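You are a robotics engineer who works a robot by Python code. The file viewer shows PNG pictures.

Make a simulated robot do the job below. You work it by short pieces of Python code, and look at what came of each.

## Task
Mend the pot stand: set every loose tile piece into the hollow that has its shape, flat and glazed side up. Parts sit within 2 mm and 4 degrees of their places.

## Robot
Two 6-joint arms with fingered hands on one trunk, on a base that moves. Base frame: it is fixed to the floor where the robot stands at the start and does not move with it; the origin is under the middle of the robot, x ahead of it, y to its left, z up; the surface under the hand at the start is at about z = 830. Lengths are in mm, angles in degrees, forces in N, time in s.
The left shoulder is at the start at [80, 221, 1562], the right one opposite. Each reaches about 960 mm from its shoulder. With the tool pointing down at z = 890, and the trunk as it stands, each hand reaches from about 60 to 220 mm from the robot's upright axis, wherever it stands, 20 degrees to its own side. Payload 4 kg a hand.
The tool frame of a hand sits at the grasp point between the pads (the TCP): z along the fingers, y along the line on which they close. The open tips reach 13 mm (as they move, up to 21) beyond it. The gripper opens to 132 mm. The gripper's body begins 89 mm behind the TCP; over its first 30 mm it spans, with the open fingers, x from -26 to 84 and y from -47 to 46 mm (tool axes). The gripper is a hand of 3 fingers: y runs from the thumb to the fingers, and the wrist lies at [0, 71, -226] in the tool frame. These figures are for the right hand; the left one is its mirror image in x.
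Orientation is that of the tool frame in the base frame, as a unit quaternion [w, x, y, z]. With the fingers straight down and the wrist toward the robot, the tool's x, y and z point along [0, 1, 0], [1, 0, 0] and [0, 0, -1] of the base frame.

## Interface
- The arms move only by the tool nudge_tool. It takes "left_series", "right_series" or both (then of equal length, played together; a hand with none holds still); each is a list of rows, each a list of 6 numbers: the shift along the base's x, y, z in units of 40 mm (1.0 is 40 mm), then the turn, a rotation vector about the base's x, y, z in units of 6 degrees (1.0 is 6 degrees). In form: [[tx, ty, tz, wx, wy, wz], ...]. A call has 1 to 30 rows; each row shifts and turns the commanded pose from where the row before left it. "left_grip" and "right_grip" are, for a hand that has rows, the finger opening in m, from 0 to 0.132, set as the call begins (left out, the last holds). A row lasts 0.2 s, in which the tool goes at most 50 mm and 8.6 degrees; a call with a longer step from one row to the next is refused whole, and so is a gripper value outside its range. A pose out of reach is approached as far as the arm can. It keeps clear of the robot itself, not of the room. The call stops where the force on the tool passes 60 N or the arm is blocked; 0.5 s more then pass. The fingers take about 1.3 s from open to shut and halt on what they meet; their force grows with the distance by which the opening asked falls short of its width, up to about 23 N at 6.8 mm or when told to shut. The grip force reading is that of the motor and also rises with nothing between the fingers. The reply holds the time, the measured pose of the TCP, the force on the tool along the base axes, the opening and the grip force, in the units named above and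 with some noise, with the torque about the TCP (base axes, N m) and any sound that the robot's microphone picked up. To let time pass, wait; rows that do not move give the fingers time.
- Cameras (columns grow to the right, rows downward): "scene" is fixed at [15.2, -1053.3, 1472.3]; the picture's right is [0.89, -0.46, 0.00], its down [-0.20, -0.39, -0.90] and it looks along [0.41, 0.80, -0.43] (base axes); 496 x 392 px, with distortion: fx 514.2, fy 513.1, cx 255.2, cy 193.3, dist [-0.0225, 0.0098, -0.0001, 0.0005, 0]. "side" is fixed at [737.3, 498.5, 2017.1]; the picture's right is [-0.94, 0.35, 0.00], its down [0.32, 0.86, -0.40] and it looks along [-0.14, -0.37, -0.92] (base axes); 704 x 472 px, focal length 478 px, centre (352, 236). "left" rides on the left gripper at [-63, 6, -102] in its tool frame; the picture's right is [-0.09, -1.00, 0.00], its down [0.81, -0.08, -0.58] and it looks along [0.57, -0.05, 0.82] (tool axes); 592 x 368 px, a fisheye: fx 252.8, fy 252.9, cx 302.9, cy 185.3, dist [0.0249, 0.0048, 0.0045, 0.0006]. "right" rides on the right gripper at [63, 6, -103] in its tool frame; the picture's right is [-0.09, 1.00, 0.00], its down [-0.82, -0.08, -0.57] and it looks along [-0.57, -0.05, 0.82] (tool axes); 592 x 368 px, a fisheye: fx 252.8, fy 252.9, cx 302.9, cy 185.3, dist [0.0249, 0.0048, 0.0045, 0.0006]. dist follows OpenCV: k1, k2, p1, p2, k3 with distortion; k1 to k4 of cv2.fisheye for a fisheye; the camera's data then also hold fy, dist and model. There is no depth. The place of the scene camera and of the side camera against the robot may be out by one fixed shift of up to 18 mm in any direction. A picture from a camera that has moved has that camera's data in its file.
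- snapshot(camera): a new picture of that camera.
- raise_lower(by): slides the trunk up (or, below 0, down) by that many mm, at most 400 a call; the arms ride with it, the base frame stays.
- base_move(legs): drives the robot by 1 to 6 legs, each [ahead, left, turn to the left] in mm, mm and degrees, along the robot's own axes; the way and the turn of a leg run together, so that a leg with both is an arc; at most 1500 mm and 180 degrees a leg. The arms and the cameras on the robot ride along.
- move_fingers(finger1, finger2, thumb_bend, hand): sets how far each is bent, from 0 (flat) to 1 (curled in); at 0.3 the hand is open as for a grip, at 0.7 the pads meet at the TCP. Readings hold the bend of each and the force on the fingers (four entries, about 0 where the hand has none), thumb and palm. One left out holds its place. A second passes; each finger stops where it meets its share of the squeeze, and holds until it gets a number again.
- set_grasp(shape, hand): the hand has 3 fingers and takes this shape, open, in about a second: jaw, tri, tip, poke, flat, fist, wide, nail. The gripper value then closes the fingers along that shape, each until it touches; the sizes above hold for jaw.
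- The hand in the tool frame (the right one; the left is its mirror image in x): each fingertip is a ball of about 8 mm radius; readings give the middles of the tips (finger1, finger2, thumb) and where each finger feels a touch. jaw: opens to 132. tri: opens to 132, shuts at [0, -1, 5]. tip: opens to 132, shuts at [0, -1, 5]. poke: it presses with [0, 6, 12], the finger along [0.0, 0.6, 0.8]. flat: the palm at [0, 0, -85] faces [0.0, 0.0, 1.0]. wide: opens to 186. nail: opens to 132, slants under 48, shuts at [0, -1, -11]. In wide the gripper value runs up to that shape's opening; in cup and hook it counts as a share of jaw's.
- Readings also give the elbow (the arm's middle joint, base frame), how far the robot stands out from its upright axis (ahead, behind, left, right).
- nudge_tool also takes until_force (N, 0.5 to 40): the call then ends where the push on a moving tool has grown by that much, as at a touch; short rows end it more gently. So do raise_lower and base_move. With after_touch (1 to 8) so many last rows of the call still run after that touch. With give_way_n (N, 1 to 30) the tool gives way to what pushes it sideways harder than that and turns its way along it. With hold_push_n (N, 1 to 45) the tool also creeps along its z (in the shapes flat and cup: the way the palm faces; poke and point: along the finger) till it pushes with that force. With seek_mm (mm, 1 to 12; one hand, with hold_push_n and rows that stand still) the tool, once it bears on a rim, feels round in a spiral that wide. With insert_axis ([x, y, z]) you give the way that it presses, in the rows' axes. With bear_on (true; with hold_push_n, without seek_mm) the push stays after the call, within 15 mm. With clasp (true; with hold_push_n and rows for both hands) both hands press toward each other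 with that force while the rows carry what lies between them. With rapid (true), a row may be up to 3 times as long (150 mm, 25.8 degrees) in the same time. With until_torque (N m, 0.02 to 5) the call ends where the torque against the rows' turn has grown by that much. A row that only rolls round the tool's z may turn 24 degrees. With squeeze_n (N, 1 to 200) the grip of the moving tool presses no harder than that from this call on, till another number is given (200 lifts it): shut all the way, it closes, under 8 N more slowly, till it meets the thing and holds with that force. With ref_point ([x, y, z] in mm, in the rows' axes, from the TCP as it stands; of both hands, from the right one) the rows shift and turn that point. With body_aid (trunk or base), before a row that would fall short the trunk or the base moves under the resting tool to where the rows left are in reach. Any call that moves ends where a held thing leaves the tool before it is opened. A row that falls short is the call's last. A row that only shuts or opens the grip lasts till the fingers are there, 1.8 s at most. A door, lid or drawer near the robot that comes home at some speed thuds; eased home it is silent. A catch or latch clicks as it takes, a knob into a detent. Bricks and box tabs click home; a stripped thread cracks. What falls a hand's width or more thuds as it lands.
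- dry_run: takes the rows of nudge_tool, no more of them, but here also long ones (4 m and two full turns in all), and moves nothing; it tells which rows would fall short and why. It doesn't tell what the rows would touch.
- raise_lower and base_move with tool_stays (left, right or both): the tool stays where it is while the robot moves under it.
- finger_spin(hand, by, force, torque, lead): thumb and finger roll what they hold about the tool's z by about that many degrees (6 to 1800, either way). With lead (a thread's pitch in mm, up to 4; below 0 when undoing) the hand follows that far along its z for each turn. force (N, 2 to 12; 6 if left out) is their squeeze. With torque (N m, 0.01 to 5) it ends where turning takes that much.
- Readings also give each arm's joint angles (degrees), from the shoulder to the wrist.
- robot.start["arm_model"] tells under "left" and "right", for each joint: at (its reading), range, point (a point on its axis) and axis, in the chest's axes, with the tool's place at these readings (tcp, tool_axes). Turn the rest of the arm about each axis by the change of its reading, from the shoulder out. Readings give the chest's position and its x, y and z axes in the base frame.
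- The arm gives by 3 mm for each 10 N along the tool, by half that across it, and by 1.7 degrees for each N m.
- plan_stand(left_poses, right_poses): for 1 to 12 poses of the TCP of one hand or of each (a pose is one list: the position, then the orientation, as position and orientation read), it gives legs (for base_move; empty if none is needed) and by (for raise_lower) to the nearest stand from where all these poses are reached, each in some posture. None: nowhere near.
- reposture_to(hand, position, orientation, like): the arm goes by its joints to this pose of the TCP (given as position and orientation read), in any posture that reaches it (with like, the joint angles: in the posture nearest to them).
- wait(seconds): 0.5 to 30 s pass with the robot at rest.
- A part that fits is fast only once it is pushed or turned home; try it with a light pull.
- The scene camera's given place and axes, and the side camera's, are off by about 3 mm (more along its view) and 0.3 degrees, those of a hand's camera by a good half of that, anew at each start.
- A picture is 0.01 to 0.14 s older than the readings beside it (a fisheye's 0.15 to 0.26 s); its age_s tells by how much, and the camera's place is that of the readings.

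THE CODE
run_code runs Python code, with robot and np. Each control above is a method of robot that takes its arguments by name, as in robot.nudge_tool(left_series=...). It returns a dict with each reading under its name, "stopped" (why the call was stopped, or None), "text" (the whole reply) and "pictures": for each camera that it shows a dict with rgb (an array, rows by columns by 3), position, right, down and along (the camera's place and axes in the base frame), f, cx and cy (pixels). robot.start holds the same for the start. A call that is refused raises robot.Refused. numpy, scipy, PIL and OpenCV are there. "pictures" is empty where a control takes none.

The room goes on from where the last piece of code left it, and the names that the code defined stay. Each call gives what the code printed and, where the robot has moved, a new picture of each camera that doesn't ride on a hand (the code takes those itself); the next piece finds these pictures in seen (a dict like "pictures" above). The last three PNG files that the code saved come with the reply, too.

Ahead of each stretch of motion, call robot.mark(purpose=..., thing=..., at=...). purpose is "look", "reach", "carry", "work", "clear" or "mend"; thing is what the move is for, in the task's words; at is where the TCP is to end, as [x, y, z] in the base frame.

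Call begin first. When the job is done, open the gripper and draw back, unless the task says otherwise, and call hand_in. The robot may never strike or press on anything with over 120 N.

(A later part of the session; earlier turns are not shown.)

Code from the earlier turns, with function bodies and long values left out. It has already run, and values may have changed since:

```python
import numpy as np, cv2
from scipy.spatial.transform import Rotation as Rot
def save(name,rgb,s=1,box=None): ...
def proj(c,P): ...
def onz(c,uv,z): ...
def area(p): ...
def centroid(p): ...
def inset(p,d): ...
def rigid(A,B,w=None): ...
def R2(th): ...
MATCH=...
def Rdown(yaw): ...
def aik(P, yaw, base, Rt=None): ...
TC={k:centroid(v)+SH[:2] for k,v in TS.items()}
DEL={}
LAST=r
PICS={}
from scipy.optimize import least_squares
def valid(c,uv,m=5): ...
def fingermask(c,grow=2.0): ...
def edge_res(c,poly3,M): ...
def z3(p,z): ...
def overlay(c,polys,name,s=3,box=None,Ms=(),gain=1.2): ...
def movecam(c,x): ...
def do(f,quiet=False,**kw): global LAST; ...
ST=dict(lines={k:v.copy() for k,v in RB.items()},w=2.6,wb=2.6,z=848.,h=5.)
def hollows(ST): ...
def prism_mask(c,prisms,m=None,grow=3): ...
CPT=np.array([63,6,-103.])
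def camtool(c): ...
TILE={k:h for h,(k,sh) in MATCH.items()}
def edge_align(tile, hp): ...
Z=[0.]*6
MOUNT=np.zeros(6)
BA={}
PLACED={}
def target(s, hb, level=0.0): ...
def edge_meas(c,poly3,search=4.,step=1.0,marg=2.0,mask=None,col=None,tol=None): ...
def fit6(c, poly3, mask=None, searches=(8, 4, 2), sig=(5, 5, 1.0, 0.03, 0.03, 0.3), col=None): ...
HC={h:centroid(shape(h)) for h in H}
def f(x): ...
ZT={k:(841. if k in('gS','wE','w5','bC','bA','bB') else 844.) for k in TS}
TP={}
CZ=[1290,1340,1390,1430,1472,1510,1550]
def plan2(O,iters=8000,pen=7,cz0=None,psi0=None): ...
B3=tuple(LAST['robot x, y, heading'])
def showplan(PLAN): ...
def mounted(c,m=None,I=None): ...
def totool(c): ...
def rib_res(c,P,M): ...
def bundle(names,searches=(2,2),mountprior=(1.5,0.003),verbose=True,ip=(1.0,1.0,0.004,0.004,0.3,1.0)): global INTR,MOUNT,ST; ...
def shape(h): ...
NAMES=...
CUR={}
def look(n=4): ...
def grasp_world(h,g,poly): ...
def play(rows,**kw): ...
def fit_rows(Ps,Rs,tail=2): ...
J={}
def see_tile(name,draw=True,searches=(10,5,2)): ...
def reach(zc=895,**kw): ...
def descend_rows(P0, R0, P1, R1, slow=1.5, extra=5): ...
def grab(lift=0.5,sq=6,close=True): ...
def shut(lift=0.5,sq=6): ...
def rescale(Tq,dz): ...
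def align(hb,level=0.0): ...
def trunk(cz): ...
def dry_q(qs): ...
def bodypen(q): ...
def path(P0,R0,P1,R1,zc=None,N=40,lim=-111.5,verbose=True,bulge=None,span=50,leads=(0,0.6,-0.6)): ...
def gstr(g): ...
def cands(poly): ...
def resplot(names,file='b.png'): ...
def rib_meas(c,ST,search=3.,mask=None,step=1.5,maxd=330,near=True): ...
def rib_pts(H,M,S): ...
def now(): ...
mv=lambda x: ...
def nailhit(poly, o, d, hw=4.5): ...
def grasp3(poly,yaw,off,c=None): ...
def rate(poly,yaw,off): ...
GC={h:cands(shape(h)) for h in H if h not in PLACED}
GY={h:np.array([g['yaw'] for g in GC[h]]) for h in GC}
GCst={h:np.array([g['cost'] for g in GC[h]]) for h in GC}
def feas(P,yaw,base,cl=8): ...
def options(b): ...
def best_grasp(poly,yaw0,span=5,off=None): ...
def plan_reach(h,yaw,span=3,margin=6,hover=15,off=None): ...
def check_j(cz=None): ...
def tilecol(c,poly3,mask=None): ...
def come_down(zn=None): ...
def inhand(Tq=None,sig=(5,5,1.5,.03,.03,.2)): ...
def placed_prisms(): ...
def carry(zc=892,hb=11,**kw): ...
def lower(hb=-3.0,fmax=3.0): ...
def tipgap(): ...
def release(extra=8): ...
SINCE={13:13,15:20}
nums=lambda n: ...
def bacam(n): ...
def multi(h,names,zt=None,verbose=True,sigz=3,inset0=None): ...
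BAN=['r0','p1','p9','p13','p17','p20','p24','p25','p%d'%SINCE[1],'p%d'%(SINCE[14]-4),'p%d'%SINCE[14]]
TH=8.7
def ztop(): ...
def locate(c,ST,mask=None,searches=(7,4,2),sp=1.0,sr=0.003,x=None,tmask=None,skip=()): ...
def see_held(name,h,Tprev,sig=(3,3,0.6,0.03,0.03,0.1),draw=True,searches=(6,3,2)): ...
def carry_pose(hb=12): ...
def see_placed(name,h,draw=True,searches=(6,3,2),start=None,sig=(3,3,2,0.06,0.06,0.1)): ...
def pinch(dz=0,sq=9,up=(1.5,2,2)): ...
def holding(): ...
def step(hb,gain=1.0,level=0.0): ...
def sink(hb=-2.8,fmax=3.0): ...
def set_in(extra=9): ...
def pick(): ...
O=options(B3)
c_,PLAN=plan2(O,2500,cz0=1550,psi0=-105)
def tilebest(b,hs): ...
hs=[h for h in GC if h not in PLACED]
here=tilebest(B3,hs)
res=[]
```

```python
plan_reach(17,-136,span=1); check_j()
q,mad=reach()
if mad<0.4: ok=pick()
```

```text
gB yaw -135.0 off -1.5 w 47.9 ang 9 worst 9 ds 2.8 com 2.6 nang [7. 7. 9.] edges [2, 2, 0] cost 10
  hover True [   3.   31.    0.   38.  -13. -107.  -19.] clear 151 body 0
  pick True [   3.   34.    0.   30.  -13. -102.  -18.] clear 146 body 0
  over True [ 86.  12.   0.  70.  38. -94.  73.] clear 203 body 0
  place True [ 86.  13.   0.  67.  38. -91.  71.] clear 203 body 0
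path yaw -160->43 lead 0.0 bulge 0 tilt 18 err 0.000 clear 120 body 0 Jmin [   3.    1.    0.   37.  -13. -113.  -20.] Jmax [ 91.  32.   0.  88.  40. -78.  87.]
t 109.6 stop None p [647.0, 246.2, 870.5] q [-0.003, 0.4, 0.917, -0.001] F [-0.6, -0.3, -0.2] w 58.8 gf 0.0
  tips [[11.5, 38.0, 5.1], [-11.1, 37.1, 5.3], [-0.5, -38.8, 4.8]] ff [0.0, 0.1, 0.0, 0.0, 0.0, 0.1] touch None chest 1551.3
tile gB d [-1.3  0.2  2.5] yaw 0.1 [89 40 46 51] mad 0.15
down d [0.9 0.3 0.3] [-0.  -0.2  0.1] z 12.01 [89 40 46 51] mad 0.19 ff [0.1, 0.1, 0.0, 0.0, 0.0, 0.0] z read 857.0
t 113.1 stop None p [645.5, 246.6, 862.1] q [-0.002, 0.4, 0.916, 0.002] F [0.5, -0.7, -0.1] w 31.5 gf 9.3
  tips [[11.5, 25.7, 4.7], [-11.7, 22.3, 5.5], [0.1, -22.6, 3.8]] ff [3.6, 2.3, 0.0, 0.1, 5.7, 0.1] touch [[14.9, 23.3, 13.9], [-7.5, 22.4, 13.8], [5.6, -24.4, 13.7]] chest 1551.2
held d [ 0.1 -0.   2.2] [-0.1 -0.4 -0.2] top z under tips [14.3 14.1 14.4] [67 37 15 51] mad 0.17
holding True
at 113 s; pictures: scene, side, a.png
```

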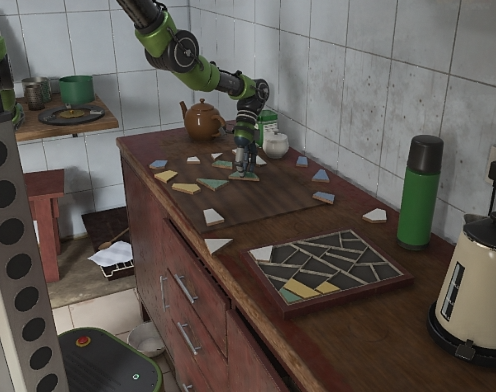

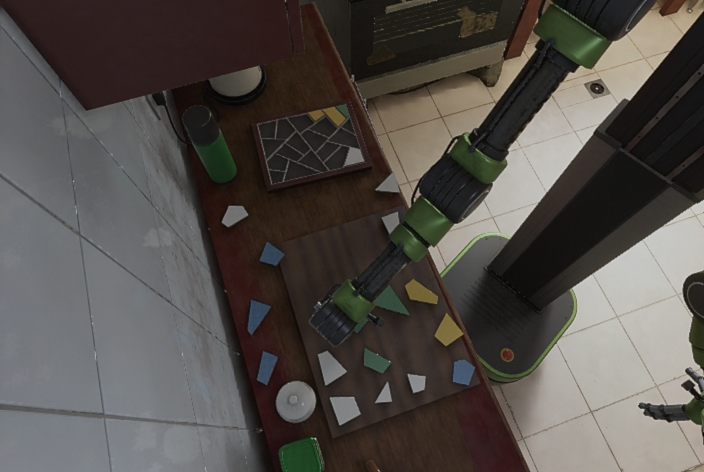

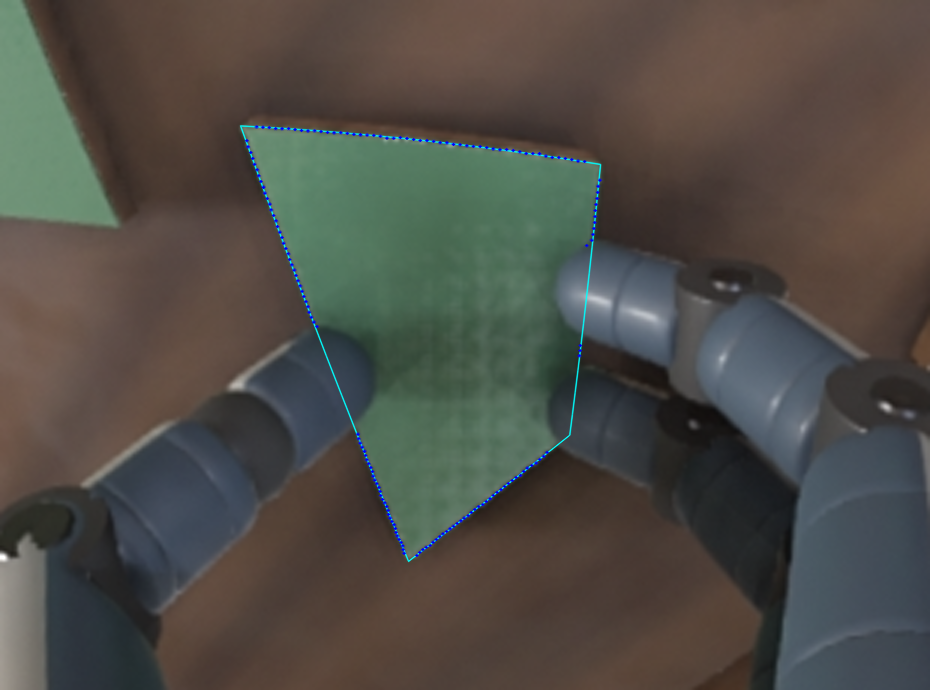

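```python
T_a=J['Tq'].copy(); r=do(robot.wait,seconds=1.5); T_b=inhand(sig=(5,5,3,.03,.03,.2)); print((T_b-T_a).round(2))
c=totool(PICS[CUR['pic']]); save('b.png',c['rgb']*1.5,8,(230,100,380,200))
```

```text
t 114.6 stop None p [645.6, 246.6, 862.1] q [-0.002, 0.4, 0.916, 0.002] F [-0.9, 0.7, 0.0] w 31.7 gf 9.1
  tips [[11.5, 25.7, 4.7], [-11.7, 22.3, 5.5], [0.1, -22.6, 3.8]] ff [3.7, 2.3, 0.0, 0.0, 5.9, 0.0] touch [[15.6, 23.5, 13.7], [-6.7, 22.6, 14.1], [4.5, -24.0, 13.8]] chest 1551.3
held d [-0.1  0.   0.3] [-0.   0.1 -0. ] top z under tips [14.6 14.4 14.7] [67 37 13 51] mad 0.16
[[-0.09 -0.02  0.21]
 [-0.08  0.06  0.41]
 [-0.05  0.03  0.33]
 [-0.05 -0.01  0.21]]
at 115 s; pictures: scene, side, a.png, b.png
```

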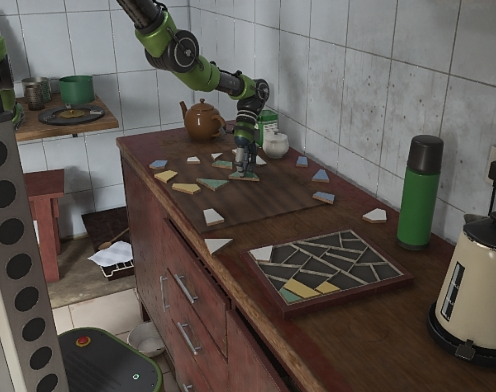

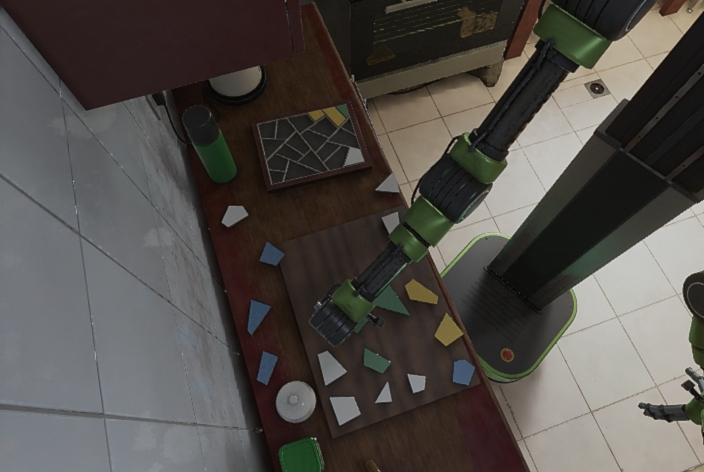

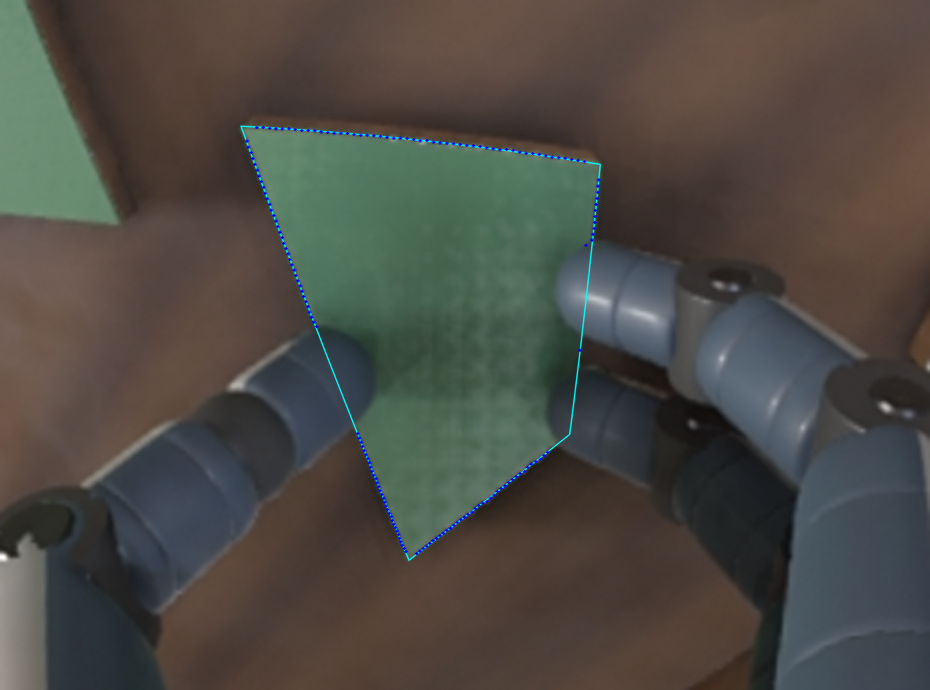

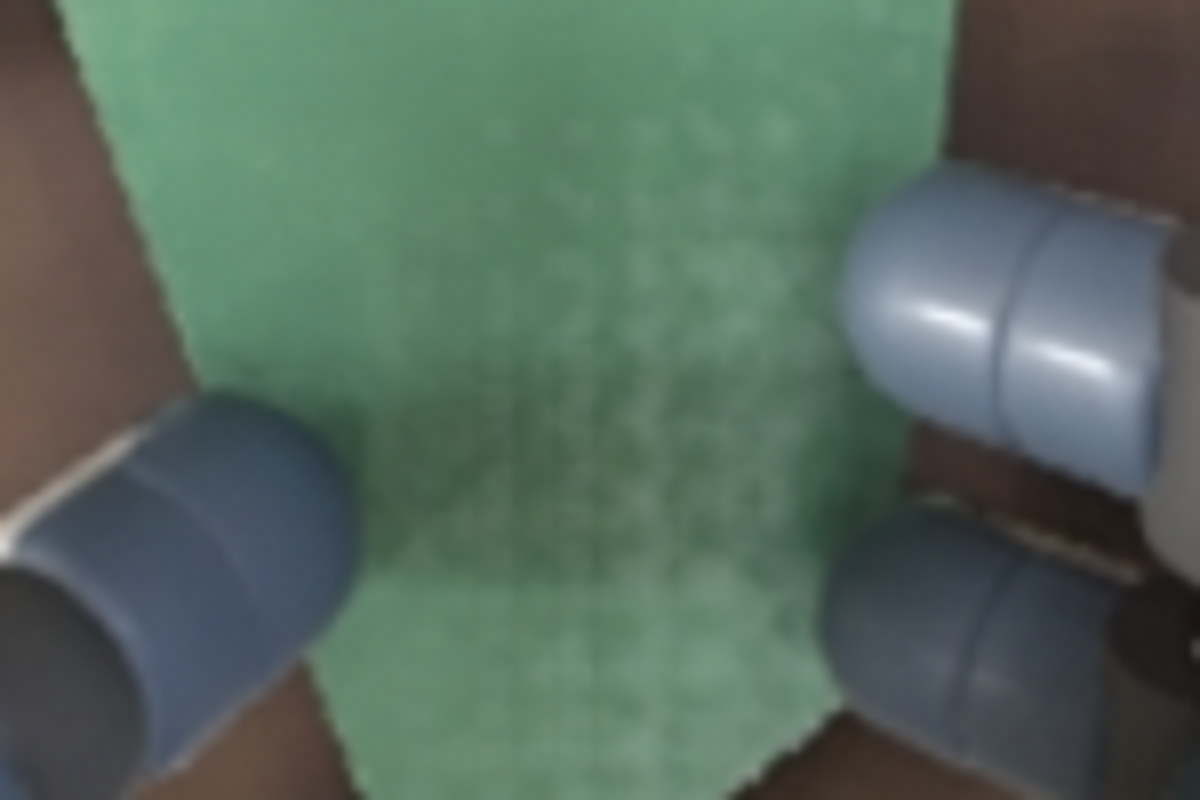

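```python
k=nums(CUR['pic'])
for n in (k-3,k-2,k-1,k):
    c=totool(PICS['p%d'%n]); T0_=T_b if n>k-3 else T_b+[0,0,13]
    q,x,M,res=fit6(c,T0_,fingermask(c,2),searches=(8,3,2,2),sig=(5,5,10,.03,.03,.2)); print(n,PICS['p%d'%n]['read']['t'],q.mean(0).round(2),np.degrees(x[3:]).round(2),'tcp z',camtool(mounted(PICS['p%d'%n]))[0][2].round(1),PICS['p%d'%n]['read']['right_position'][2])
```

```text
42 109.6 [ 1.91 -1.17 25.55] [-0.3   0.12  0.31] tcp z 872.0 870.5
43 110.7 [ 0.51 -0.42 12.1 ] [-0.36  0.04  0.22] tcp z 856.9 857.0
44 113.1 [ 0.55 -0.39 14.42] [ 0.09 -0.21  0.05] tcp z 861.7 862.1
45 114.6 [ 0.54 -0.37 14.58] [0.05 0.02 0.01] tcp z 861.6 862.1
at 115 s; pictures: none, as the robot has not moved
```

```python
r=do(robot.wait,seconds=2.5); n=look(6); c=totool(PICS[n])
q,x,M,res=fit6(c,T_b,fingermask(c,2),searches=(8,3,2,2),sig=(5,5,10,.03,.03,.2)); print(q.mean(0).round(2),np.degrees(x[3:]).round(2))
```

```text
t 117.1 stop None p [645.6, 246.6, 862.1] q [-0.002, 0.4, 0.916, 0.002] F [0.3, 0.1, -1.0] w 31.7 gf 9.2
  tips [[11.5, 25.7, 4.7], [-11.7, 22.3, 5.5], [0.1, -22.6, 3.8]] ff [3.8, 2.3, 0.0, 0.1, 5.9, 0.0] touch [[15.4, 23.9, 13.8], [-7.3, 21.4, 13.3], [5.1, -24.4, 14.0]] chest 1551.3
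[ 0.55 -0.37 14.58] [0.05 0.01 0.01]
at 117 s; pictures: scene, side
```

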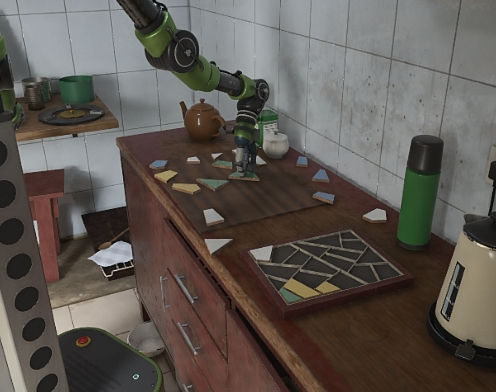

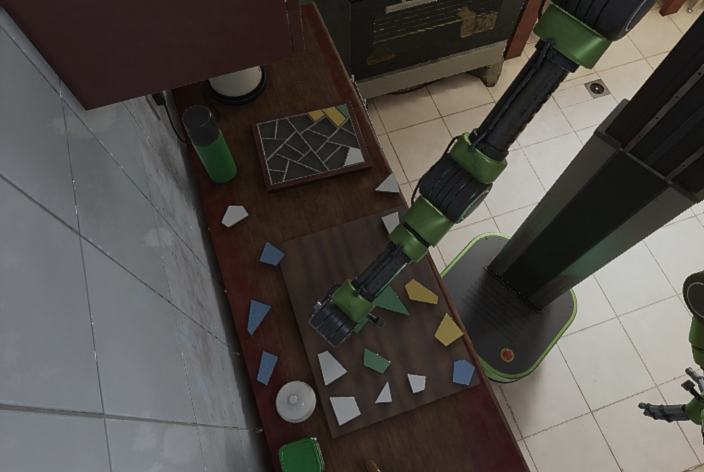

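```python
J['Tq']=q; carry(zc=895); set_in()
```

```text
path yaw 43->-135 lead 0.0 bulge 0 tilt 18 err 0.000 clear 105 body 0 Jmin [   3.   -2.    0.   34.  -13. -113.  -20.] Jmax [ 86.  33.   0.  90.  38. -94.  74.]
t 123.6 stop None p [476.9, -254.1, 885.2] q [0.001, 0.923, -0.386, 0.0] F [0.4, 0.5, -0.4] w 31.7 gf 9.4
  tips [[11.5, 25.7, 4.7], [-11.7, 22.3, 5.5], [0.1, -22.6, 3.8]] ff [3.3, 2.3, 0.0, 0.0, 5.5, 0.0] touch [[16.0, 23.2, 14.5], [-6.9, 22.7, 13.2], [5.2, -23.8, 14.2]] chest 1549.8
p47 in hand d [0.15 0.19 0.3 ] [ 0.   0.8 -0. ] [60 36 13 51] mad 0.14 ztool 14.9 | cam [ 0.6 -2.   0.1] 577 112 mad 0.13
   need [0.55 1.08] dyaw -0.17 tilt [0.2 0.3] hb [12.1 12.  12.2 12.4] gaps [2.4 0.8 0.2 0.6] tcp [ 476.7 -254.5  886. ] ff [3.3 2.3 5.5]
p48 in hand d [ 0.01 -0.12  0.02] [-0.  -0.1 -0. ] [61 36 14 51] mad 0.12 ztool 14.9 | cam [-0.7  0.1 -0.4] 579 121 mad 0.14
   need [ 0.21 -1.05] dyaw -0.18 tilt [0.2 0.3] hb [1.7 1.8 2.  2.1] gaps [0.5 0.9 1.7 2.3] tcp [ 476.9 -252.4  875.7] ff [3.3 2.2 5.5]
   cmd [ 0.55  1.09 -9.99 -0.   -0.   -0.17] got [  0.25   2.05 -10.27]
p49 in hand d [-0.01  0.03 -0.03] [ 0.  -0.   0.1] [61 36 11 51] mad 0.12 ztool 14.9 | cam [-0.3 -0.8  0.6] 580 121 mad 0.13
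   need [-0.03  0.  ] dyaw 0.37 tilt [0.2 0.2] hb [1.9 2.  2.2 2.2] gaps [1.1 1.5 1.  1.2] tcp [ 477.2 -253.5  875.8] ff [3.4 2.2 5.5]
   cmd [ 0.16 -0.78 -0.23 -0.   -0.   -0.13] got [ 0.28 -1.01  0.14]
p50 in hand d [0.01 0.01 0.07] [-0.   0.2 -0. ] [61 36 14 51] mad 0.13 ztool 14.9 | cam [ 0.9 -1.1  0.5] 554 123 mad 0.14
   need [-0.16  0.4 ] dyaw 0.34 tilt [0.1 0.4] hb [-3.4 -3.7 -3.4 -3.2] gaps [1.4 1.6 0.9 0.8] tcp [ 477.3 -253.8  870.4] ff [3.5 2.1 5.8]
   sunk got [ 0.11 -0.36 -5.41]
t 129.1 stop None p [478.2, -254.5, 880.4] q [0.002, 0.921, -0.389, 0.0] F [-0.2, 0.1, -0.2] w 39.8 gf 0.0
  tips [[11.7, 27.5, 5.1], [-11.6, 28.1, 4.9], [-0.7, -29.4, 3.6]] ff [0.0, 0.1, 0.0, 0.1, 0.0, 0.0] touch None chest 1549.8
p51 H17 free: d [ 0.42 -0.43 -0.15] [0.2 1.3 0.3] res 0.13 | flat: d [ 0.4 -0.6] yaw 0.2 res 0.26 [78 40 38 51] | ribs 586 124 mad 0.13
at 129 s; pictures: scene, side, a.png, b.png
```

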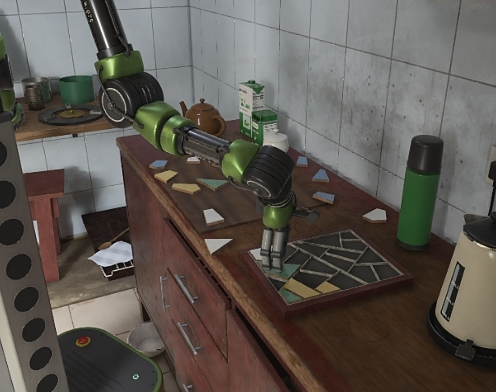

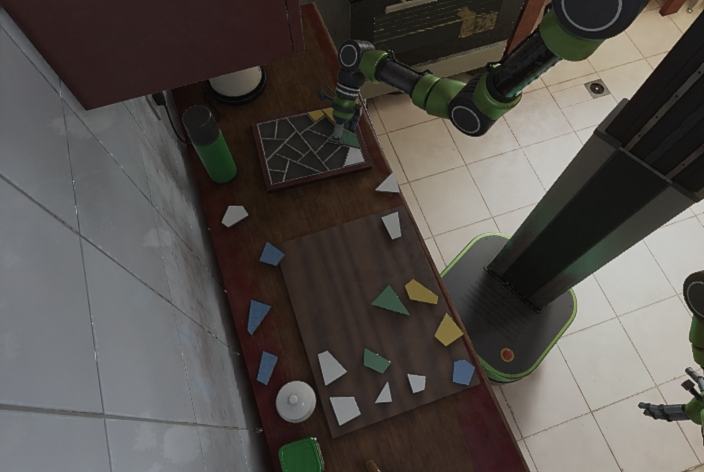

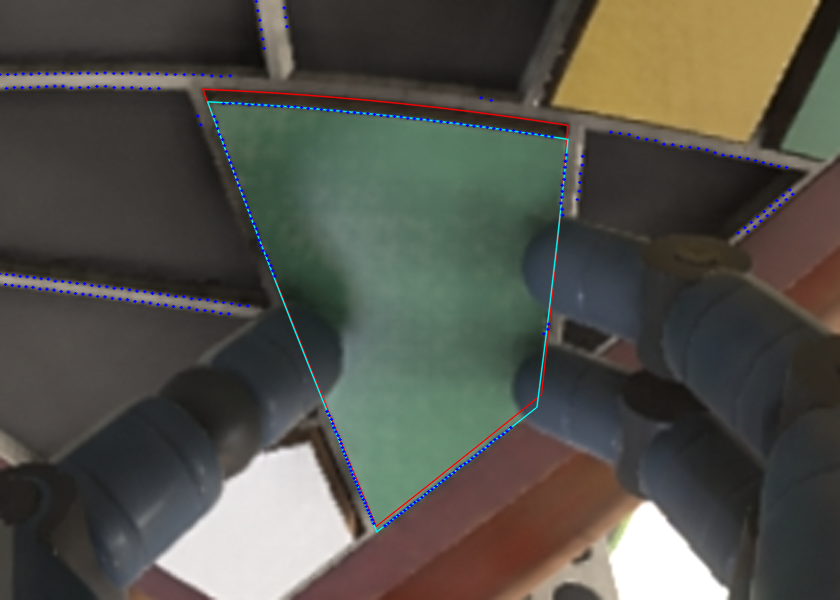

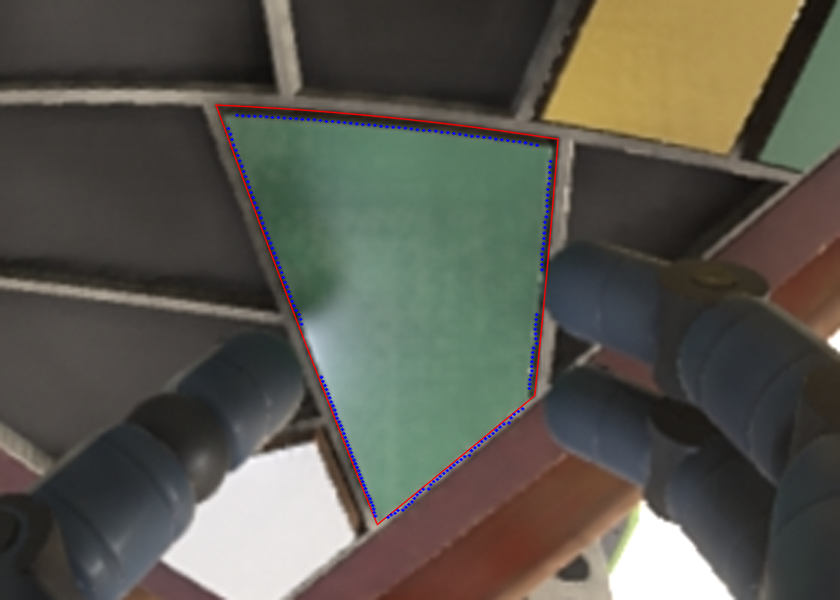

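```python
def listopts(b,hs,czs):
    for h in hs:
        k=MATCH[h][0]; cl=-15 if k=='bA' else 5; out=[]
        for cz in czs:
            f=feas([*TC[k],ZT[k]+11],GY[h]-DEL[h],(*b,cz),cl)&feas([*TC[k],ZT[k]+27],GY[h]-DEL[h],(*b,cz),cl)&feas([*HC[h],867],GY[h],(*b,cz))&feas([*HC[h],883],GY[h],(*b,cz))
            if not f.any(): out.append('%d:-'%cz); continue
            q0=aik(np.r_[TC[k],860],GY[h]-DEL[h],(*b,cz))[0]; q1=aik(np.r_[HC[h],870],GY[h],(*b,cz))[0]
            c=np.where(f,GCst[h]+np.abs(q0[:,6]-q1[:,6])/50+3*(q0[:,6]*q1[:,6]<0),99); i=int(c.argmin()); g=GC[h][i]
            out.append('%d:y%d c%d w%d%s J7 %d>%d'%(cz,GY[h][i],GCst[h][i],g['w'],'v' if g['edges'][2]<0 else '',q0[i,6],q1[i,6]))
        print(h,k,' | '.join(out))
listopts(B3,[h for h in GC if h not in PLACED],[1550,1472,1400,1340])
```

```text
2 y5 1550:y24 c23 w88v J7 77>-57 | 1472:y30 c35 w90v J7 81>-71 | 1400:y-141 c64 w90v J7 -98>100 | 1340:-
3 bB 1550:- | 1472:- | 1400:y-150 c17 w41 J7 -122>110 | 1340:y-150 c17 w41 J7 -128>116
4 gT 1550:y-147 c28 w71v J7 -137>93 | 1472:y-147 c28 w71v J7 -144>103 | 1400:y-147 c28 w71v J7 -148>111 | 1340:y-147 c28 w71v J7 -152>116
5 wS 1550:y162 c16 w36 J7 -96>157 | 1472:y-117 c11 w39v J7 153>76 | 1400:y-117 c11 w39v J7 157>85 | 1340:y-117 c11 w39v J7 159>91
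6 bl5 1550:y-153 c27 w57v J7 -49>89 | 1472:y-126 c10 w48 J7 -80>79 | 1400:y-126 c10 w48 J7 -88>88 | 1340:y54 c11 w47 J7 103>-92
7 bA 1550:- | 1472:- | 1400:- | 1340:y-141 c6 w33 J7 -116>105
8 wD 1550:y120 c9 w68 J7 -77>-148 | 1472:y117 c16 w69 J7 -83>-150 | 1400:y120 c9 w68 J7 -93>-158 | 1340:-
9 wE 1550:- | 1472:- | 1400:y-114 c11 w66v J7 -95>69 | 1340:y-111 c19 w66v J7 -105>74
10 bC 1550:- | 1472:y165 c11 w47 J7 115>135 | 1400:y165 c11 w47 J7 122>143 | 1340:y165 c11 w47 J7 128>147
11 w5 1550:- | 1472:- | 1400:y69 c9 w69v J7 131>-106 | 1340:y69 c9 w69v J7 137>-112
12 wA 1550:- | 1472:y-165 c3 w52 J7 -128>102 | 1400:y-165 c3 w52 J7 -136>110 | 1340:y-165 c3 w52 J7 -141>115
16 wT 1550:y45 c21 w40v J7 -111>-85 | 1472:y174 c10 w31v J7 82>118 | 1400:y174 c10 w31v J7 91>125 | 1340:y174 c10 w31v J7 97>130
18 gA 1550:y120 c2 w35 J7 163>-152 | 1472:y-126 c7 w65v J7 54>79 | 1400:y-147 c26 w63 J7 80>103 | 1340:-
19 wB 1550:y-150 c17 w48 J7 -147>85 | 1472:y-150 c17 w48 J7 -155>95 | 1400:y117 c10 w70 J7 -67>-159 | 1340:y-150 c17 w48 J7 -161>109
20 yA 1550:y-150 c16 w54 J7 -55>81 | 1472:y33 c16 w55 J7 102>-78 | 1400:y33 c16 w55 J7 109>-86 | 1340:y42 c24 w54 J7 110>-100
at 129 s; pictures: none, as the robot has not moved
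```

```python
def reach(zc=895,cz=None,**kw):
    P1,R1_=J['hover']; robot.mark(purpose='reach',thing=NAMES[J['k']],at=(P1-[0,0,15]).round().tolist())
    D=0 if cz is None else round(LAST['chest position'][2]-cz)
    if D<-8: do(robot.raise_lower,quiet=True,by=float(-D)); D=0
    if D<=8: D=0
    P0,Rr0=now(); Ps,Rs=path(P0,Rr0,P1+[0,0,D],R1_,zc=zc+D,span=J['open']/2+16,**kw); play(fit_rows(Ps,Rs,0 if D else 2),right_grip=round(J['open']/1000,4))
    if D: do(robot.raise_lower,by=float(-D)); do(robot.wait,quiet=True,seconds=0.5)
    return see_tile(look())
def pinch(dz=0,sq=9,up=(1.5,2,2)):
    r=do(robot.nudge_tool,right_series=[Z]*4+[[0,0,x/40,0,0,0] for x in up]+[Z,Z],right_grip=0.0,squeeze_n=sq)
    Tq=J['Tq']+[0,0,13.5-J['Tq'][:,2].mean()]
    return inhand(Tq,sig=(5,5,2.5,.03,.03,.2))
plan_reach(18,-126,span=3); check_j(1472)
q,mad=reach(cz=1472)
if mad<0.4: ok=pick()
```

```text
gA yaw -126.0 off -1.5 w 65.0 ang 0 worst 1 ds 0.1 com 5.1 nang [0. 0. 0.] edges [-1, 1, -1] cost 7
  hover True [  -2.   27.   -0.   59.   32. -111.   56.] clear 124 body 0
  pick True [  -2.   28.   -0.   56.   32. -108.   54.] clear 118 body 0
  over True [  77.   14.    0.   80.   40. -103.   81.] clear 183 body 0
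  place True [  77.   14.    0.   78.   39. -101.   79.] clear 183 body 0
path yaw -136->-23 lead 0.6 bulge 0 tilt 2 err 0.000 clear 108 body 0 Jmin [  -2.   -5.    0.   59.   32. -113.   56.] Jmax [ 86.  27.   0. 105.  41. -93.  89.]
t 133.7 stop None p [621.6, 365.3, 948.9] q [-0.001, 0.835, 0.551, 0.0] F [0.2, -0.2, 0.0] w 76.6 gf 0.0
  tips [[11.8, 46.1, 5.6], [-11.9, 46.4, 4.8], [0.0, -46.8, 4.2]] ff [0.0, 0.0, 0.0, 0.0, 0.1, 0.0] touch None chest 1549.4
t 135.2 stop None p [623.5, 365.7, 870.3] q [-0.002, 0.836, 0.549, 0.0] F [0.4, -0.3, -1.4] w 76.6 gf 0.1
  tips [[11.8, 46.1, 5.6], [-11.9, 46.4, 4.8], [0.0, -46.8, 4.2]] ff [0.0, 0.1, 0.1, 0.0, 0.1, 0.1] touch None chest 1474.5
tile gA d [-0.9 -0.5  1.4] yaw 0.6 [66 34 42 28] mad 0.23
down d [ 0.4  0.3 -0.3] [-0.1  0.2  0.1] z 11.39 [66 34 42 28] mad 0.30 ff [0.1, 0.1, 0.1, 0.0, 0.0, 0.0] z read 857.7
t 140.3 stop stopped in row 9 (right hand): the held thing left the tool; p [619.0, 364.1, 863.8] q [-0.003, 0.834, 0.552, 0.003] F [0.7, 0.4, -0.8] w 21.0 gf 0.0
  tips [[12.0, 18.6, 5.5], [-11.6, 18.7, 5.0], [-0.5, -18.0, 4.0]] ff [0.0, 0.0, 0.0, 0.0, 0.1, 0.0] touch None chest 1474.6
  TEXT ['stopped in row 9 (right hand): the held thing left the tool; the commanded pose is now the measured one']
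held d [0.9 1.5 0.9] [-0.2  0.2 13.5] top z under tips [14.2 14.4 14.6] [31  0 22] mad 0.24
holding False
at 141 s; pictures: scene, side, a.png
```

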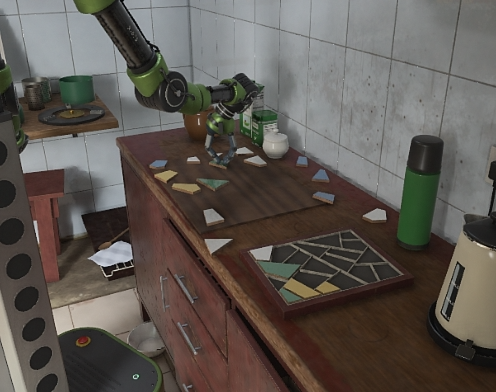

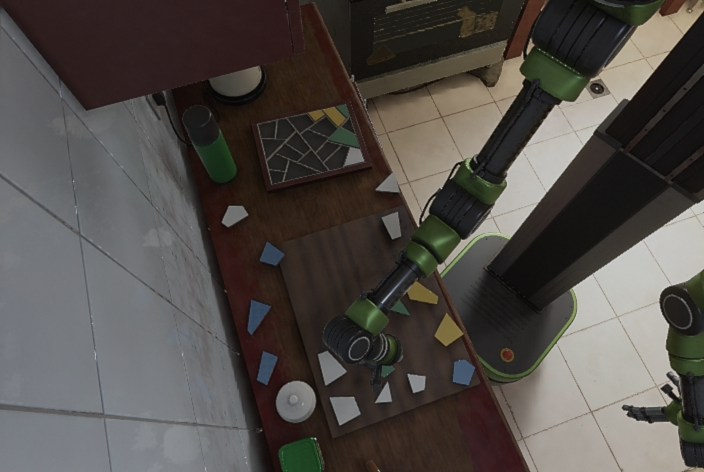

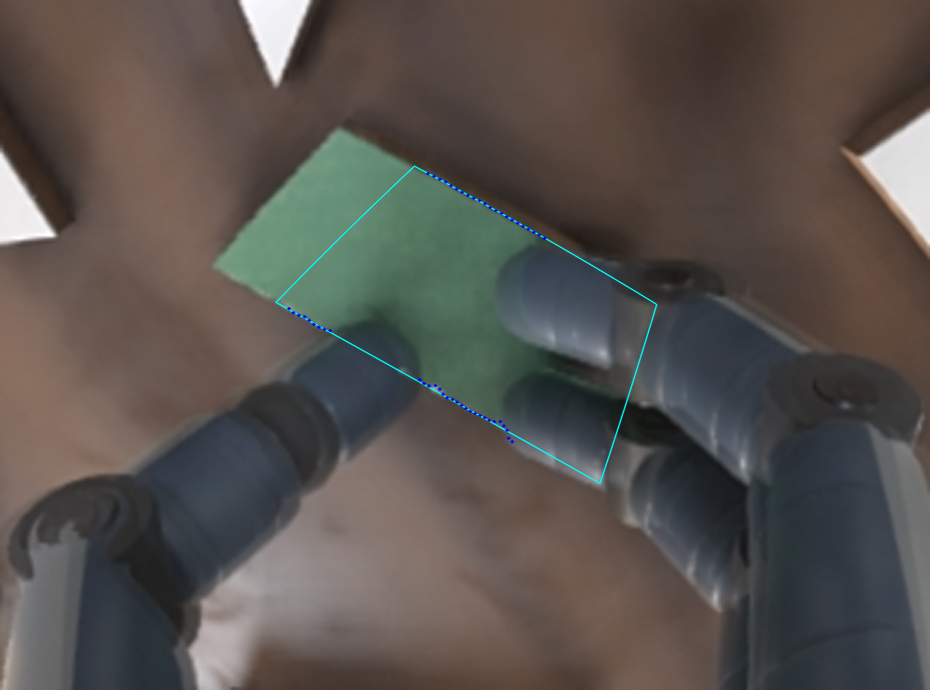

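```python
c=mounted(PICS[CUR['pic']]); pts=np.array([[213,266],[341,128]])/3+[150,40]-0.33; w2=onz(c,pts,845)[:,:2]
sh=shape(18); T=J['Tq']; pr=proj(totool(PICS[CUR['pic']]),T); i0=int(np.argmin(np.linalg.norm(pr-pts[0],axis=1))); i1=int(np.argmin(np.linalg.norm(pr-pts[1],axis=1))); print(i0,i1,np.linalg.norm(w2[0]-w2[1]),np.linalg.norm(sh[i0]-sh[i1]))
th,tr,e=rigid(sh[[i0,i1]],w2); old=TP['gA'].copy(); TP['gA']=sh@R2(th).T+tr
for k in ZT:
    if ZT[k]==844: ZT[k]=845.
    if ZT[k]==838: ZT[k]=838.7
q,mad=see_tile(CUR['pic'],searches=(5,2))
def update(k):
    h=TILE[k]; TC[k]=centroid(TP[k]); DEL[h]=-np.degrees(rigid(shape(h),TP[k])[0]); print(k,TC[k].round(1),round(DEL[h],1))
update('gA'); print('moved',centroid(TP['gA'])-centroid(old))
for h in GC:
    for i,g in enumerate(GC[h]):
        if g['edges'][2]<0: GCst[h][i]=g['cost']+25
listopts(B3,[h for h in GC if h not in PLACED],[1550,1510,1472,1400,1340])
```

```text
0 3 33.823236565222274 33.717959362364574
tile gA d [-0.1  0.4  0.6] yaw 0.2 [45  0 34 28] mad 0.20
gA [619.9 375.4] -89.9
moved [-6.47443501 11.27254997]
2 y5 1550:y33 c36 w89 J7 71>-64 | 1510:y33 c36 w89 J7 75>-69 | 1472:y33 c36 w89 J7 79>-73 | 1400:y-147 c66 w88 J7 -93>105 | 1340:-
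3 bB 1550:- | 1510:- | 1472:- | 1400:y-150 c17 w41 J7 -122>110 | 1340:y-150 c17 w41 J7 -128>116
4 gT 1550:y-111 c47 w60 J7 160>62 | 1510:y-111 c47 w60 J7 162>68 | 1472:y-111 c47 w60 J7 163>73 | 1400:y-147 c53 w71v J7 -148>111 | 1340:y-147 c53 w71v J7 -152>116
5 wS 1550:y162 c16 w36 J7 -96>157 | 1510:y72 c16 w38 J7 -24>-84 | 1472:y-105 c13 w39 J7 138>65 | 1400:y-105 c13 w39 J7 143>74 | 1340:y-111 c17 w38 J7 153>86
6 bl5 1550:y123 c30 w59 J7 23>-138 | 1510:y-126 c10 w48 J7 -75>72 | 1472:y-126 c10 w48 J7 -80>79 | 1400:y-126 c10 w48 J7 -88>88 | 1340:y54 c11 w47 J7 103>-92
7 bA 1550:- | 1510:- | 1472:- | 1400:- | 1340:y-141 c6 w33 J7 -116>105
8 wD 1550:y120 c9 w68 J7 -77>-148 | 1510:y120 c9 w68 J7 -81>-152 | 1472:y117 c16 w69 J7 -83>-150 | 1400:y120 c9 w68 J7 -93>-158 | 1340:-
9 wE 1550:- | 1510:- | 1472:- | 1400:y-114 c36 w66v J7 -95>69 | 1340:y-108 c73 w66v J7 -107>71
10 bC 1550:- | 1510:y147 c53 w55v J7 131>159 | 1472:y165 c11 w47 J7 115>135 | 1400:y165 c11 w47 J7 122>143 | 1340:y165 c11 w47 J7 128>147
11 w5 1550:- | 1510:- | 1472:- | 1400:y78 c18 w69 J7 120>-114 | 1340:y78 c18 w69 J7 127>-120
12 wA 1550:- | 1510:y-159 c15 w53 J7 -128>91 | 1472:y-165 c3 w52 J7 -128>102 | 1400:y-165 c3 w52 J7 -136>110 | 1340:y-165 c3 w52 J7 -141>115
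16 wT 1550:y18 c28 w27 J7 -82>-64 | 1510:y18 c28 w27 J7 -90>-68 | 1472:y-165 c26 w32 J7 64>100 | 1400:y-165 c26 w32 J7 73>107 | 1340:y174 c35 w31v J7 97>130
18 gA 1550:y114 c23 w36 J7 -159>-143 | 1510:y114 c23 w36 J7 -162>-146 | 1472:y114 c23 w36 J7 -163>-149 | 1400:y-144 c25 w62 J7 89>101 | 1340:y-144 c25 w62 J7 96>107
19 wB 1550:y-150 c17 w48 J7 -147>85 | 1510:y-150 c17 w48 J7 -152>91 | 1472:y-150 c17 w48 J7 -155>95 | 1400:y117 c10 w70 J7 -67>-159 | 1340:y-150 c17 w48 J7 -161>109
20 yA 1550:y-150 c16 w54 J7 -55>81 | 1510:y-150 c16 w54 J7 -59>86 | 1472:y33 c16 w55 J7 102>-78 | 1400:y33 c16 w55 J7 109>-86 | 1340:y42 c24 w54 J7 110>-100
at 141 s; pictures: a.png
```

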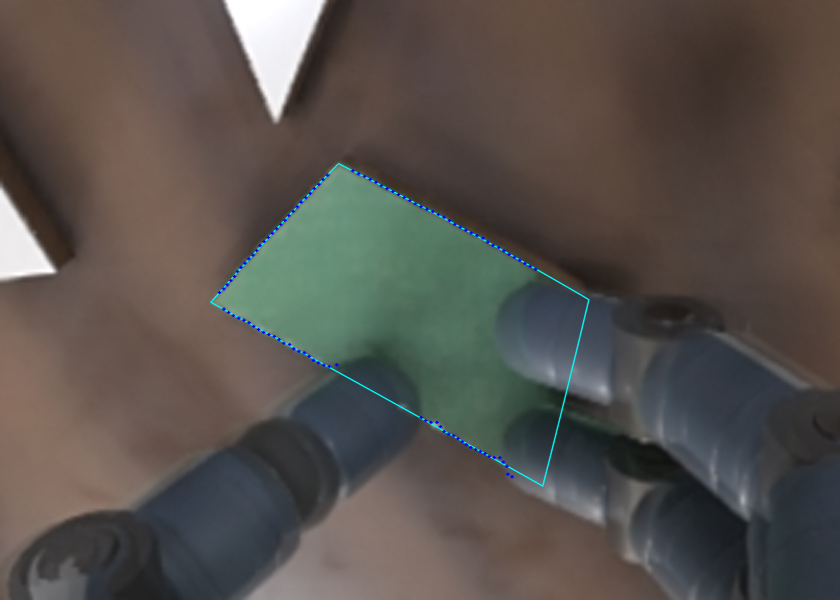

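```python
ZN=12.6
def pick(sq=9):
    x=come_down()
    if abs(x[2])>2.6 or np.hypot(*x[:2])>3.5: raise RuntimeError('check pose')
    if x[2]>0.7 or x[2]<-1.2:
        do(robot.nudge_tool,quiet=True,right_series=[[0,0,-x[2]/40,0,0,0]])
    pinch(sq=sq); print('holding',holding()); return holding()
plan_reach(5,-106,span=2); check_j()
q,mad=reach(zc=880)
if mad<0.4: ok=pick(sq=8)
```

```text
wS yaw -107.0 off -0.5 w 40.6 ang 12 worst 12 ds 4.9 com 2.8 nang [12. 12. 12.] edges [2, 2, 0] cost 14
  hover True [-16.   9.  -0.  86.  23. -61. 142.] clear 154 body 0
  pick True [-16.   9.  -0.  83.  24. -59. 141.] clear 153 body 0
  over True [ 62.  38.   0.  43.  37. -95.  69.] clear 26 body 0
  place True [ 62.  39.   0.  37.  37. -92.  66.] clear 26 body 0
path yaw -23->-105 lead 0.0 bulge 0 tilt 0 err 0.000 clear 110 body 0 Jmin [ -16.    9.    0.   57.   23. -110.   54.] Jmax [ -2.  27.   0.  86.  40. -61. 142.]
t 144.0 stop None p [550.7, 444.1, 873.1] q [0.002, 0.991, -0.135, 0.004] F [-0.5, -0.5, 0.1] w 51.9 gf 0.0
  tips [[11.5, 33.4, 6.0], [-12.5, 34.6, 5.4], [0.2, -35.4, 3.1]] ff [0.0, 0.0, 0.0, 0.0, 0.1, 0.1] touch None chest 1476.1
tile wS d [-1.3 -0.7 -1.2] yaw -0.6 [21 24 38 39] mad 0.09
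down d [-0.4  0.6 -0.5] [-0.  -0.  -0.2] z 12.08 [21 24 38 39] mad 0.09 ff [0.0, 0.0, 0.0, 0.0, 0.0, 0.1] z read 856.0
t 147.7 stop None p [552.3, 443.9, 861.2] q [-0.002, 0.99, -0.143, 0.001] F [0.1, 0.3, -0.6] w 25.5 gf 8.4
  tips [[11.9, 18.7, 5.2], [-11.8, 14.6, 5.1], [-0.2, -21.6, 2.3]] ff [1.9, 1.8, 0.0, 0.0, 3.5, 0.0] touch [[16.6, 18.6, 13.8], [-7.0, 14.1, 13.1], [5.6, -22.0, 12.6]] chest 1476.0
held d [ 4.8  5.3 -6. ] [ 0.3 -3.4 -0.7] top z under tips [8.  6.6 7.2] [13 14  0 30] mad 0.20
holding True
at 148 s; pictures: scene, side, a.png
```

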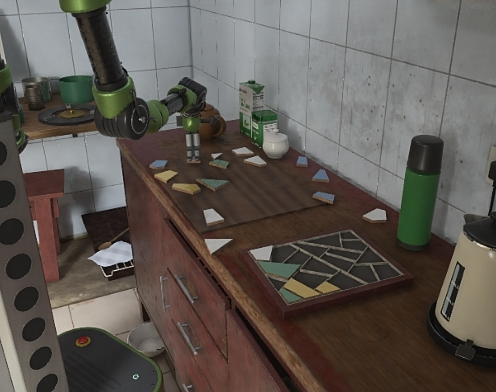

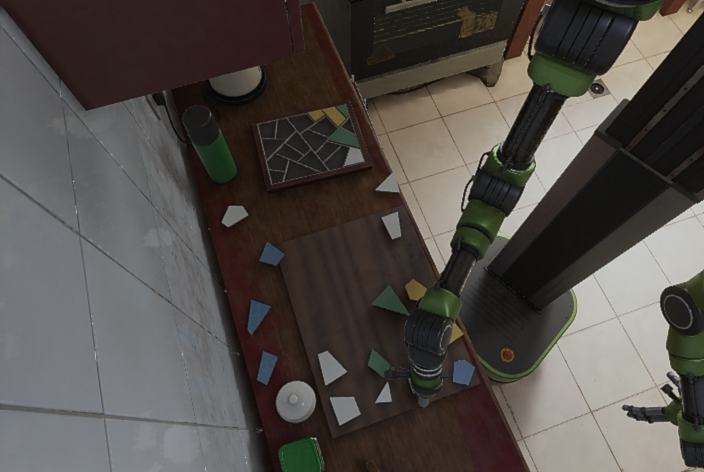

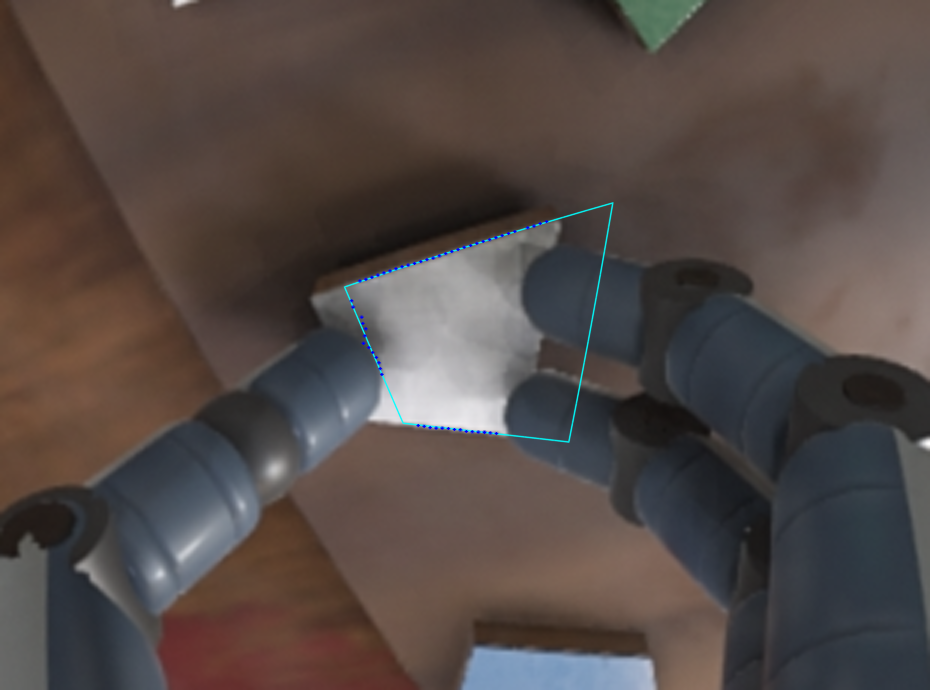

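```python
def t2c(p):
    return (np.asarray(p,float)-CPT-MOUNT[:3])@Rot.from_rotvec(MOUNT[3:]).as_matrix()+CPT
def fingermask(c,grow=2.0):
    tips=t2c(c['read']['right_fingertips']); m=np.zeros((368,592),np.uint8); ct=totool(c)
    for i,t in enumerate(tips):
        sg=1 if i<2 else -1; base=np.array([t[0],sg*30,-85.]); r0=8.3 if i<2 else 9.3
        v=t-base; D=np.linalg.norm(v); L1,L2=57.,48.; a=(L1*L1-L2*L2+D*D)/(2*D); hh=np.sqrt(max(L1*L1-a*a,0)); u=v/D; n=np.array([0,u[2],-u[1]])*sg
        kn=base+u*a+n*hh
        for A,B,ra,rb in ((t,kn,r0,13.5),(kn,base,14,15)):
            for s in np.linspace(0,1,25):
                p=A+(B-A)*s; uv=proj(ct,p); rr=(ra+(rb-ra)*s+grow)/np.linalg.norm(p-CPT)*262
                cv2.circle(m,(int(round(uv[0])),int(round(uv[1]))),int(rr+.5),1,-1)
    m[340:]=1
    return m.astype(bool)
def touches(c):
    t=c['read'].get('right_touch') or []; return [t2c(x) for x in t if x is not None and x[2]>10.5]
def sdist(poly,p):
    e=np.roll(poly,-1,0)-poly; n=np.c_[e[:,1],-e[:,0]]/np.linalg.norm(e,axis=1,keepdims=True)*np.sign(area(poly)); return ((p-poly)*n).sum(1).max()
def fit6(c,poly3,mask=None,searches=(8,4,2),sig=(5,5,1.0,0.03,0.03,0.3),col=None,tp=()):
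    cen=poly3.mean(0); x=np.zeros(6); sig=np.array(sig)
    mv=lambda x:(poly3-cen)@Rot.from_rotvec(x[3:]).as_matrix().T+cen+x[:3]
    tres=lambda x:np.array([(sdist(mv(x)[:,:2],p[:2])+0.25)/0.6*0.6 for p in tp])
    if len(tp): x=least_squares(lambda x:np.r_[tres(x),x/np.minimum(sig,[1,5,.1,.001,.001,.03])*0.6],x,x_scale=[1,1,1,.02,.02,.02]).x
    for s in searches:
        M=edge_meas(c,mv(x),s,mask=mask,col=col); cnt=np.bincount(M[:,0].astype(int),minlength=len(poly3))
        w0=M[:,6]*np.sqrt(np.minimum(1,12/np.maximum(cnt,1)))[M[:,0].astype(int)]; w=w0
        for it in range(4):
            x=least_squares(lambda x:np.r_[edge_res(c,mv(x),M)*w,x/sig*0.6,tres(x)],x,x_scale=[1,1,1,.02,.02,.02]).x
            w=w0/np.sqrt(1+(edge_res(c,mv(x),M)/(s/5))**2)
    return mv(x),x,M,edge_res(c,mv(x),M)
def inhand(Tq=None,sig=(5,5,1.5,.03,.03,.2),name=None):
    Tq=J['Tq'] if Tq is None else Tq; c=totool(PICS[name or look()]); tp=touches(c)
    Tq,x,M,res=fit6(c,Tq,fingermask(c,1),searches=(6,3,2) if len(tp)==3 else (12,6,3,2),sig=sig,tp=tp); J['Tq']=Tq
    n=np.linalg.svd(Tq-Tq.mean(0))[2][2]; n*=np.sign(n[2]); zat=lambda p:Tq[:,2].mean()-((np.array(p[:2])-Tq[:,:2].mean(0))@n[:2])/n[2]
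    print('held d',x[:3].round(1),np.degrees(x[3:]).round(1),'top z under tips',np.round([zat(p) for p in LAST['right_fingertips']],1),np.bincount(M[:,0].astype(int),minlength=len(Tq)),'mad %.2f'%(1.48*np.median(abs(res))),'touch off',np.round([sdist(Tq[:,:2],p[:2]) for p in tp],1))
    overlay(c,[(Tq,(0,255,255))],'c.png',3,(150,40,460,270),Ms=[M]); return Tq
import textwrap
def see_held(name,h,Tprev,sig=(3,3,0.6,0.03,0.03,0.1),draw=True,searches=(6,3,2)):
    c=PICS[name]; fm=fingermask(c,1)
    Tq,x,M,res=fit6(totool(c),Tprev,fm,searches=(4,2),sig=sig,tp=touches(c) if J.get('usetouch') else ())
    cm=mounted(c); Pt,Rt=camtool(cm); Tw=Tq@Rt.T+Pt
    tmask=prism_mask(cm,[(Tw,Tw-[0,0,TH])],fingermask(c,3)); mask=prism_mask(cm,placed_prisms(),tmask,grow=2)
    d,xc,Mr,rr=locate(cm,ST,mask,searches=searches,tmask=tmask)
    Pt,Rt=camtool(d); Tw=Tq@Rt.T+Pt
    BA[name]=dict(mask=mask,x=xc,sp=0.9,sr=0.002,w=0.8,held=(Tw,Tw-[0,0,TH]))
    cen=Tw.mean(0); n=np.linalg.svd(Tw-cen)[2][2]; n*=np.sign(n[2]); Bw=Tw-TH*n
    hp=hollows(ST)[h]; th,tr,gp=edge_align(Bw[:,:2],hp); cb=centroid(Bw[:,:2]); dxy=R2(th)@cb+tr-cb
    e=np.roll(hp,-1,0)-hp; e/=np.linalg.norm(e,axis=1,keepdims=True); nn=np.c_[-e[:,1],e[:,0]]
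    gnow=np.minimum(((Bw[:,:2]-hp)*nn).sum(1),((np.roll(Bw[:,:2],-1,0)-hp)*nn).sum(1))
    print(name,'in hand d',x[:3].round(2),np.degrees(x[3:]).round(1),np.bincount(M[:,0].astype(int),minlength=len(Tq)),'mad %.2f'%(1.48*np.median(abs(res))),'ztool %.1f'%Tq[:,2].mean(),'| cam',xc[:3].round(1),len(Mr),d['ntile'],'mad %.2f'%(1.48*np.median(abs(rr))))
    print('   need',dxy.round(2),'dyaw %.2f'%np.degrees(th),'tilt',np.degrees(n[:2]).round(1),'hb',(Bw[:,2]-ST['z']).round(1),'gaps',gnow.round(1),'tcp',Pt.round(1),'ff',np.array(c['read']['right_finger forces'])[[0,1,4]])
    if draw:
        uv=proj(d,Tw.mean(0)); x0=int(np.clip(uv[0]-140,0,312)); y0=int(np.clip(uv[1]-105,0,168))
        overlay(d,[(z3(hp,ST['z']),(255,0,0)),(Tw,(0,255,255))],'a.png',3,(x0,y0,x0+280,y0+200),Ms=[M,Mr[:,1:]])
    return dict(Tq=Tq,Tw=Tw,Bw=Bw,n=n,th=th,dxy=dxy,cb=cb,P=Pt,R=Rt,gap=gnow,cam=d,hb=Bw[:,2].mean()-ST['z'],mad=1.48*np.median(abs(res)))
k=nums(CUR['pic']); c=totool(PICS['p%d'%(k-1)]); xy,R=grasp_world(5,J['g'],J['q'][:,:2]); T0_=(J['q']-np.r_[xy,J['q'][:,2].mean()+12.1])@R
T0_,x,M,res=fit6(c,T0_,fingermask(c,1),sig=(4,4,2,.006,.006,.1)); Tq=inhand(T0_+[0,0,0.7],name=CUR['pic'],sig=(5,5,1.0,.02,.02,.2))
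```

```text
held d [ 1.2 -2.1  0.9] [ 0.2  0.5 -0.6] top z under tips [13.6 13.8 13.6] [ 1 19  4 38] mad 0.20 touch off [ 0.1  0.1 -0.3]
at 148 s; pictures: c.png
```

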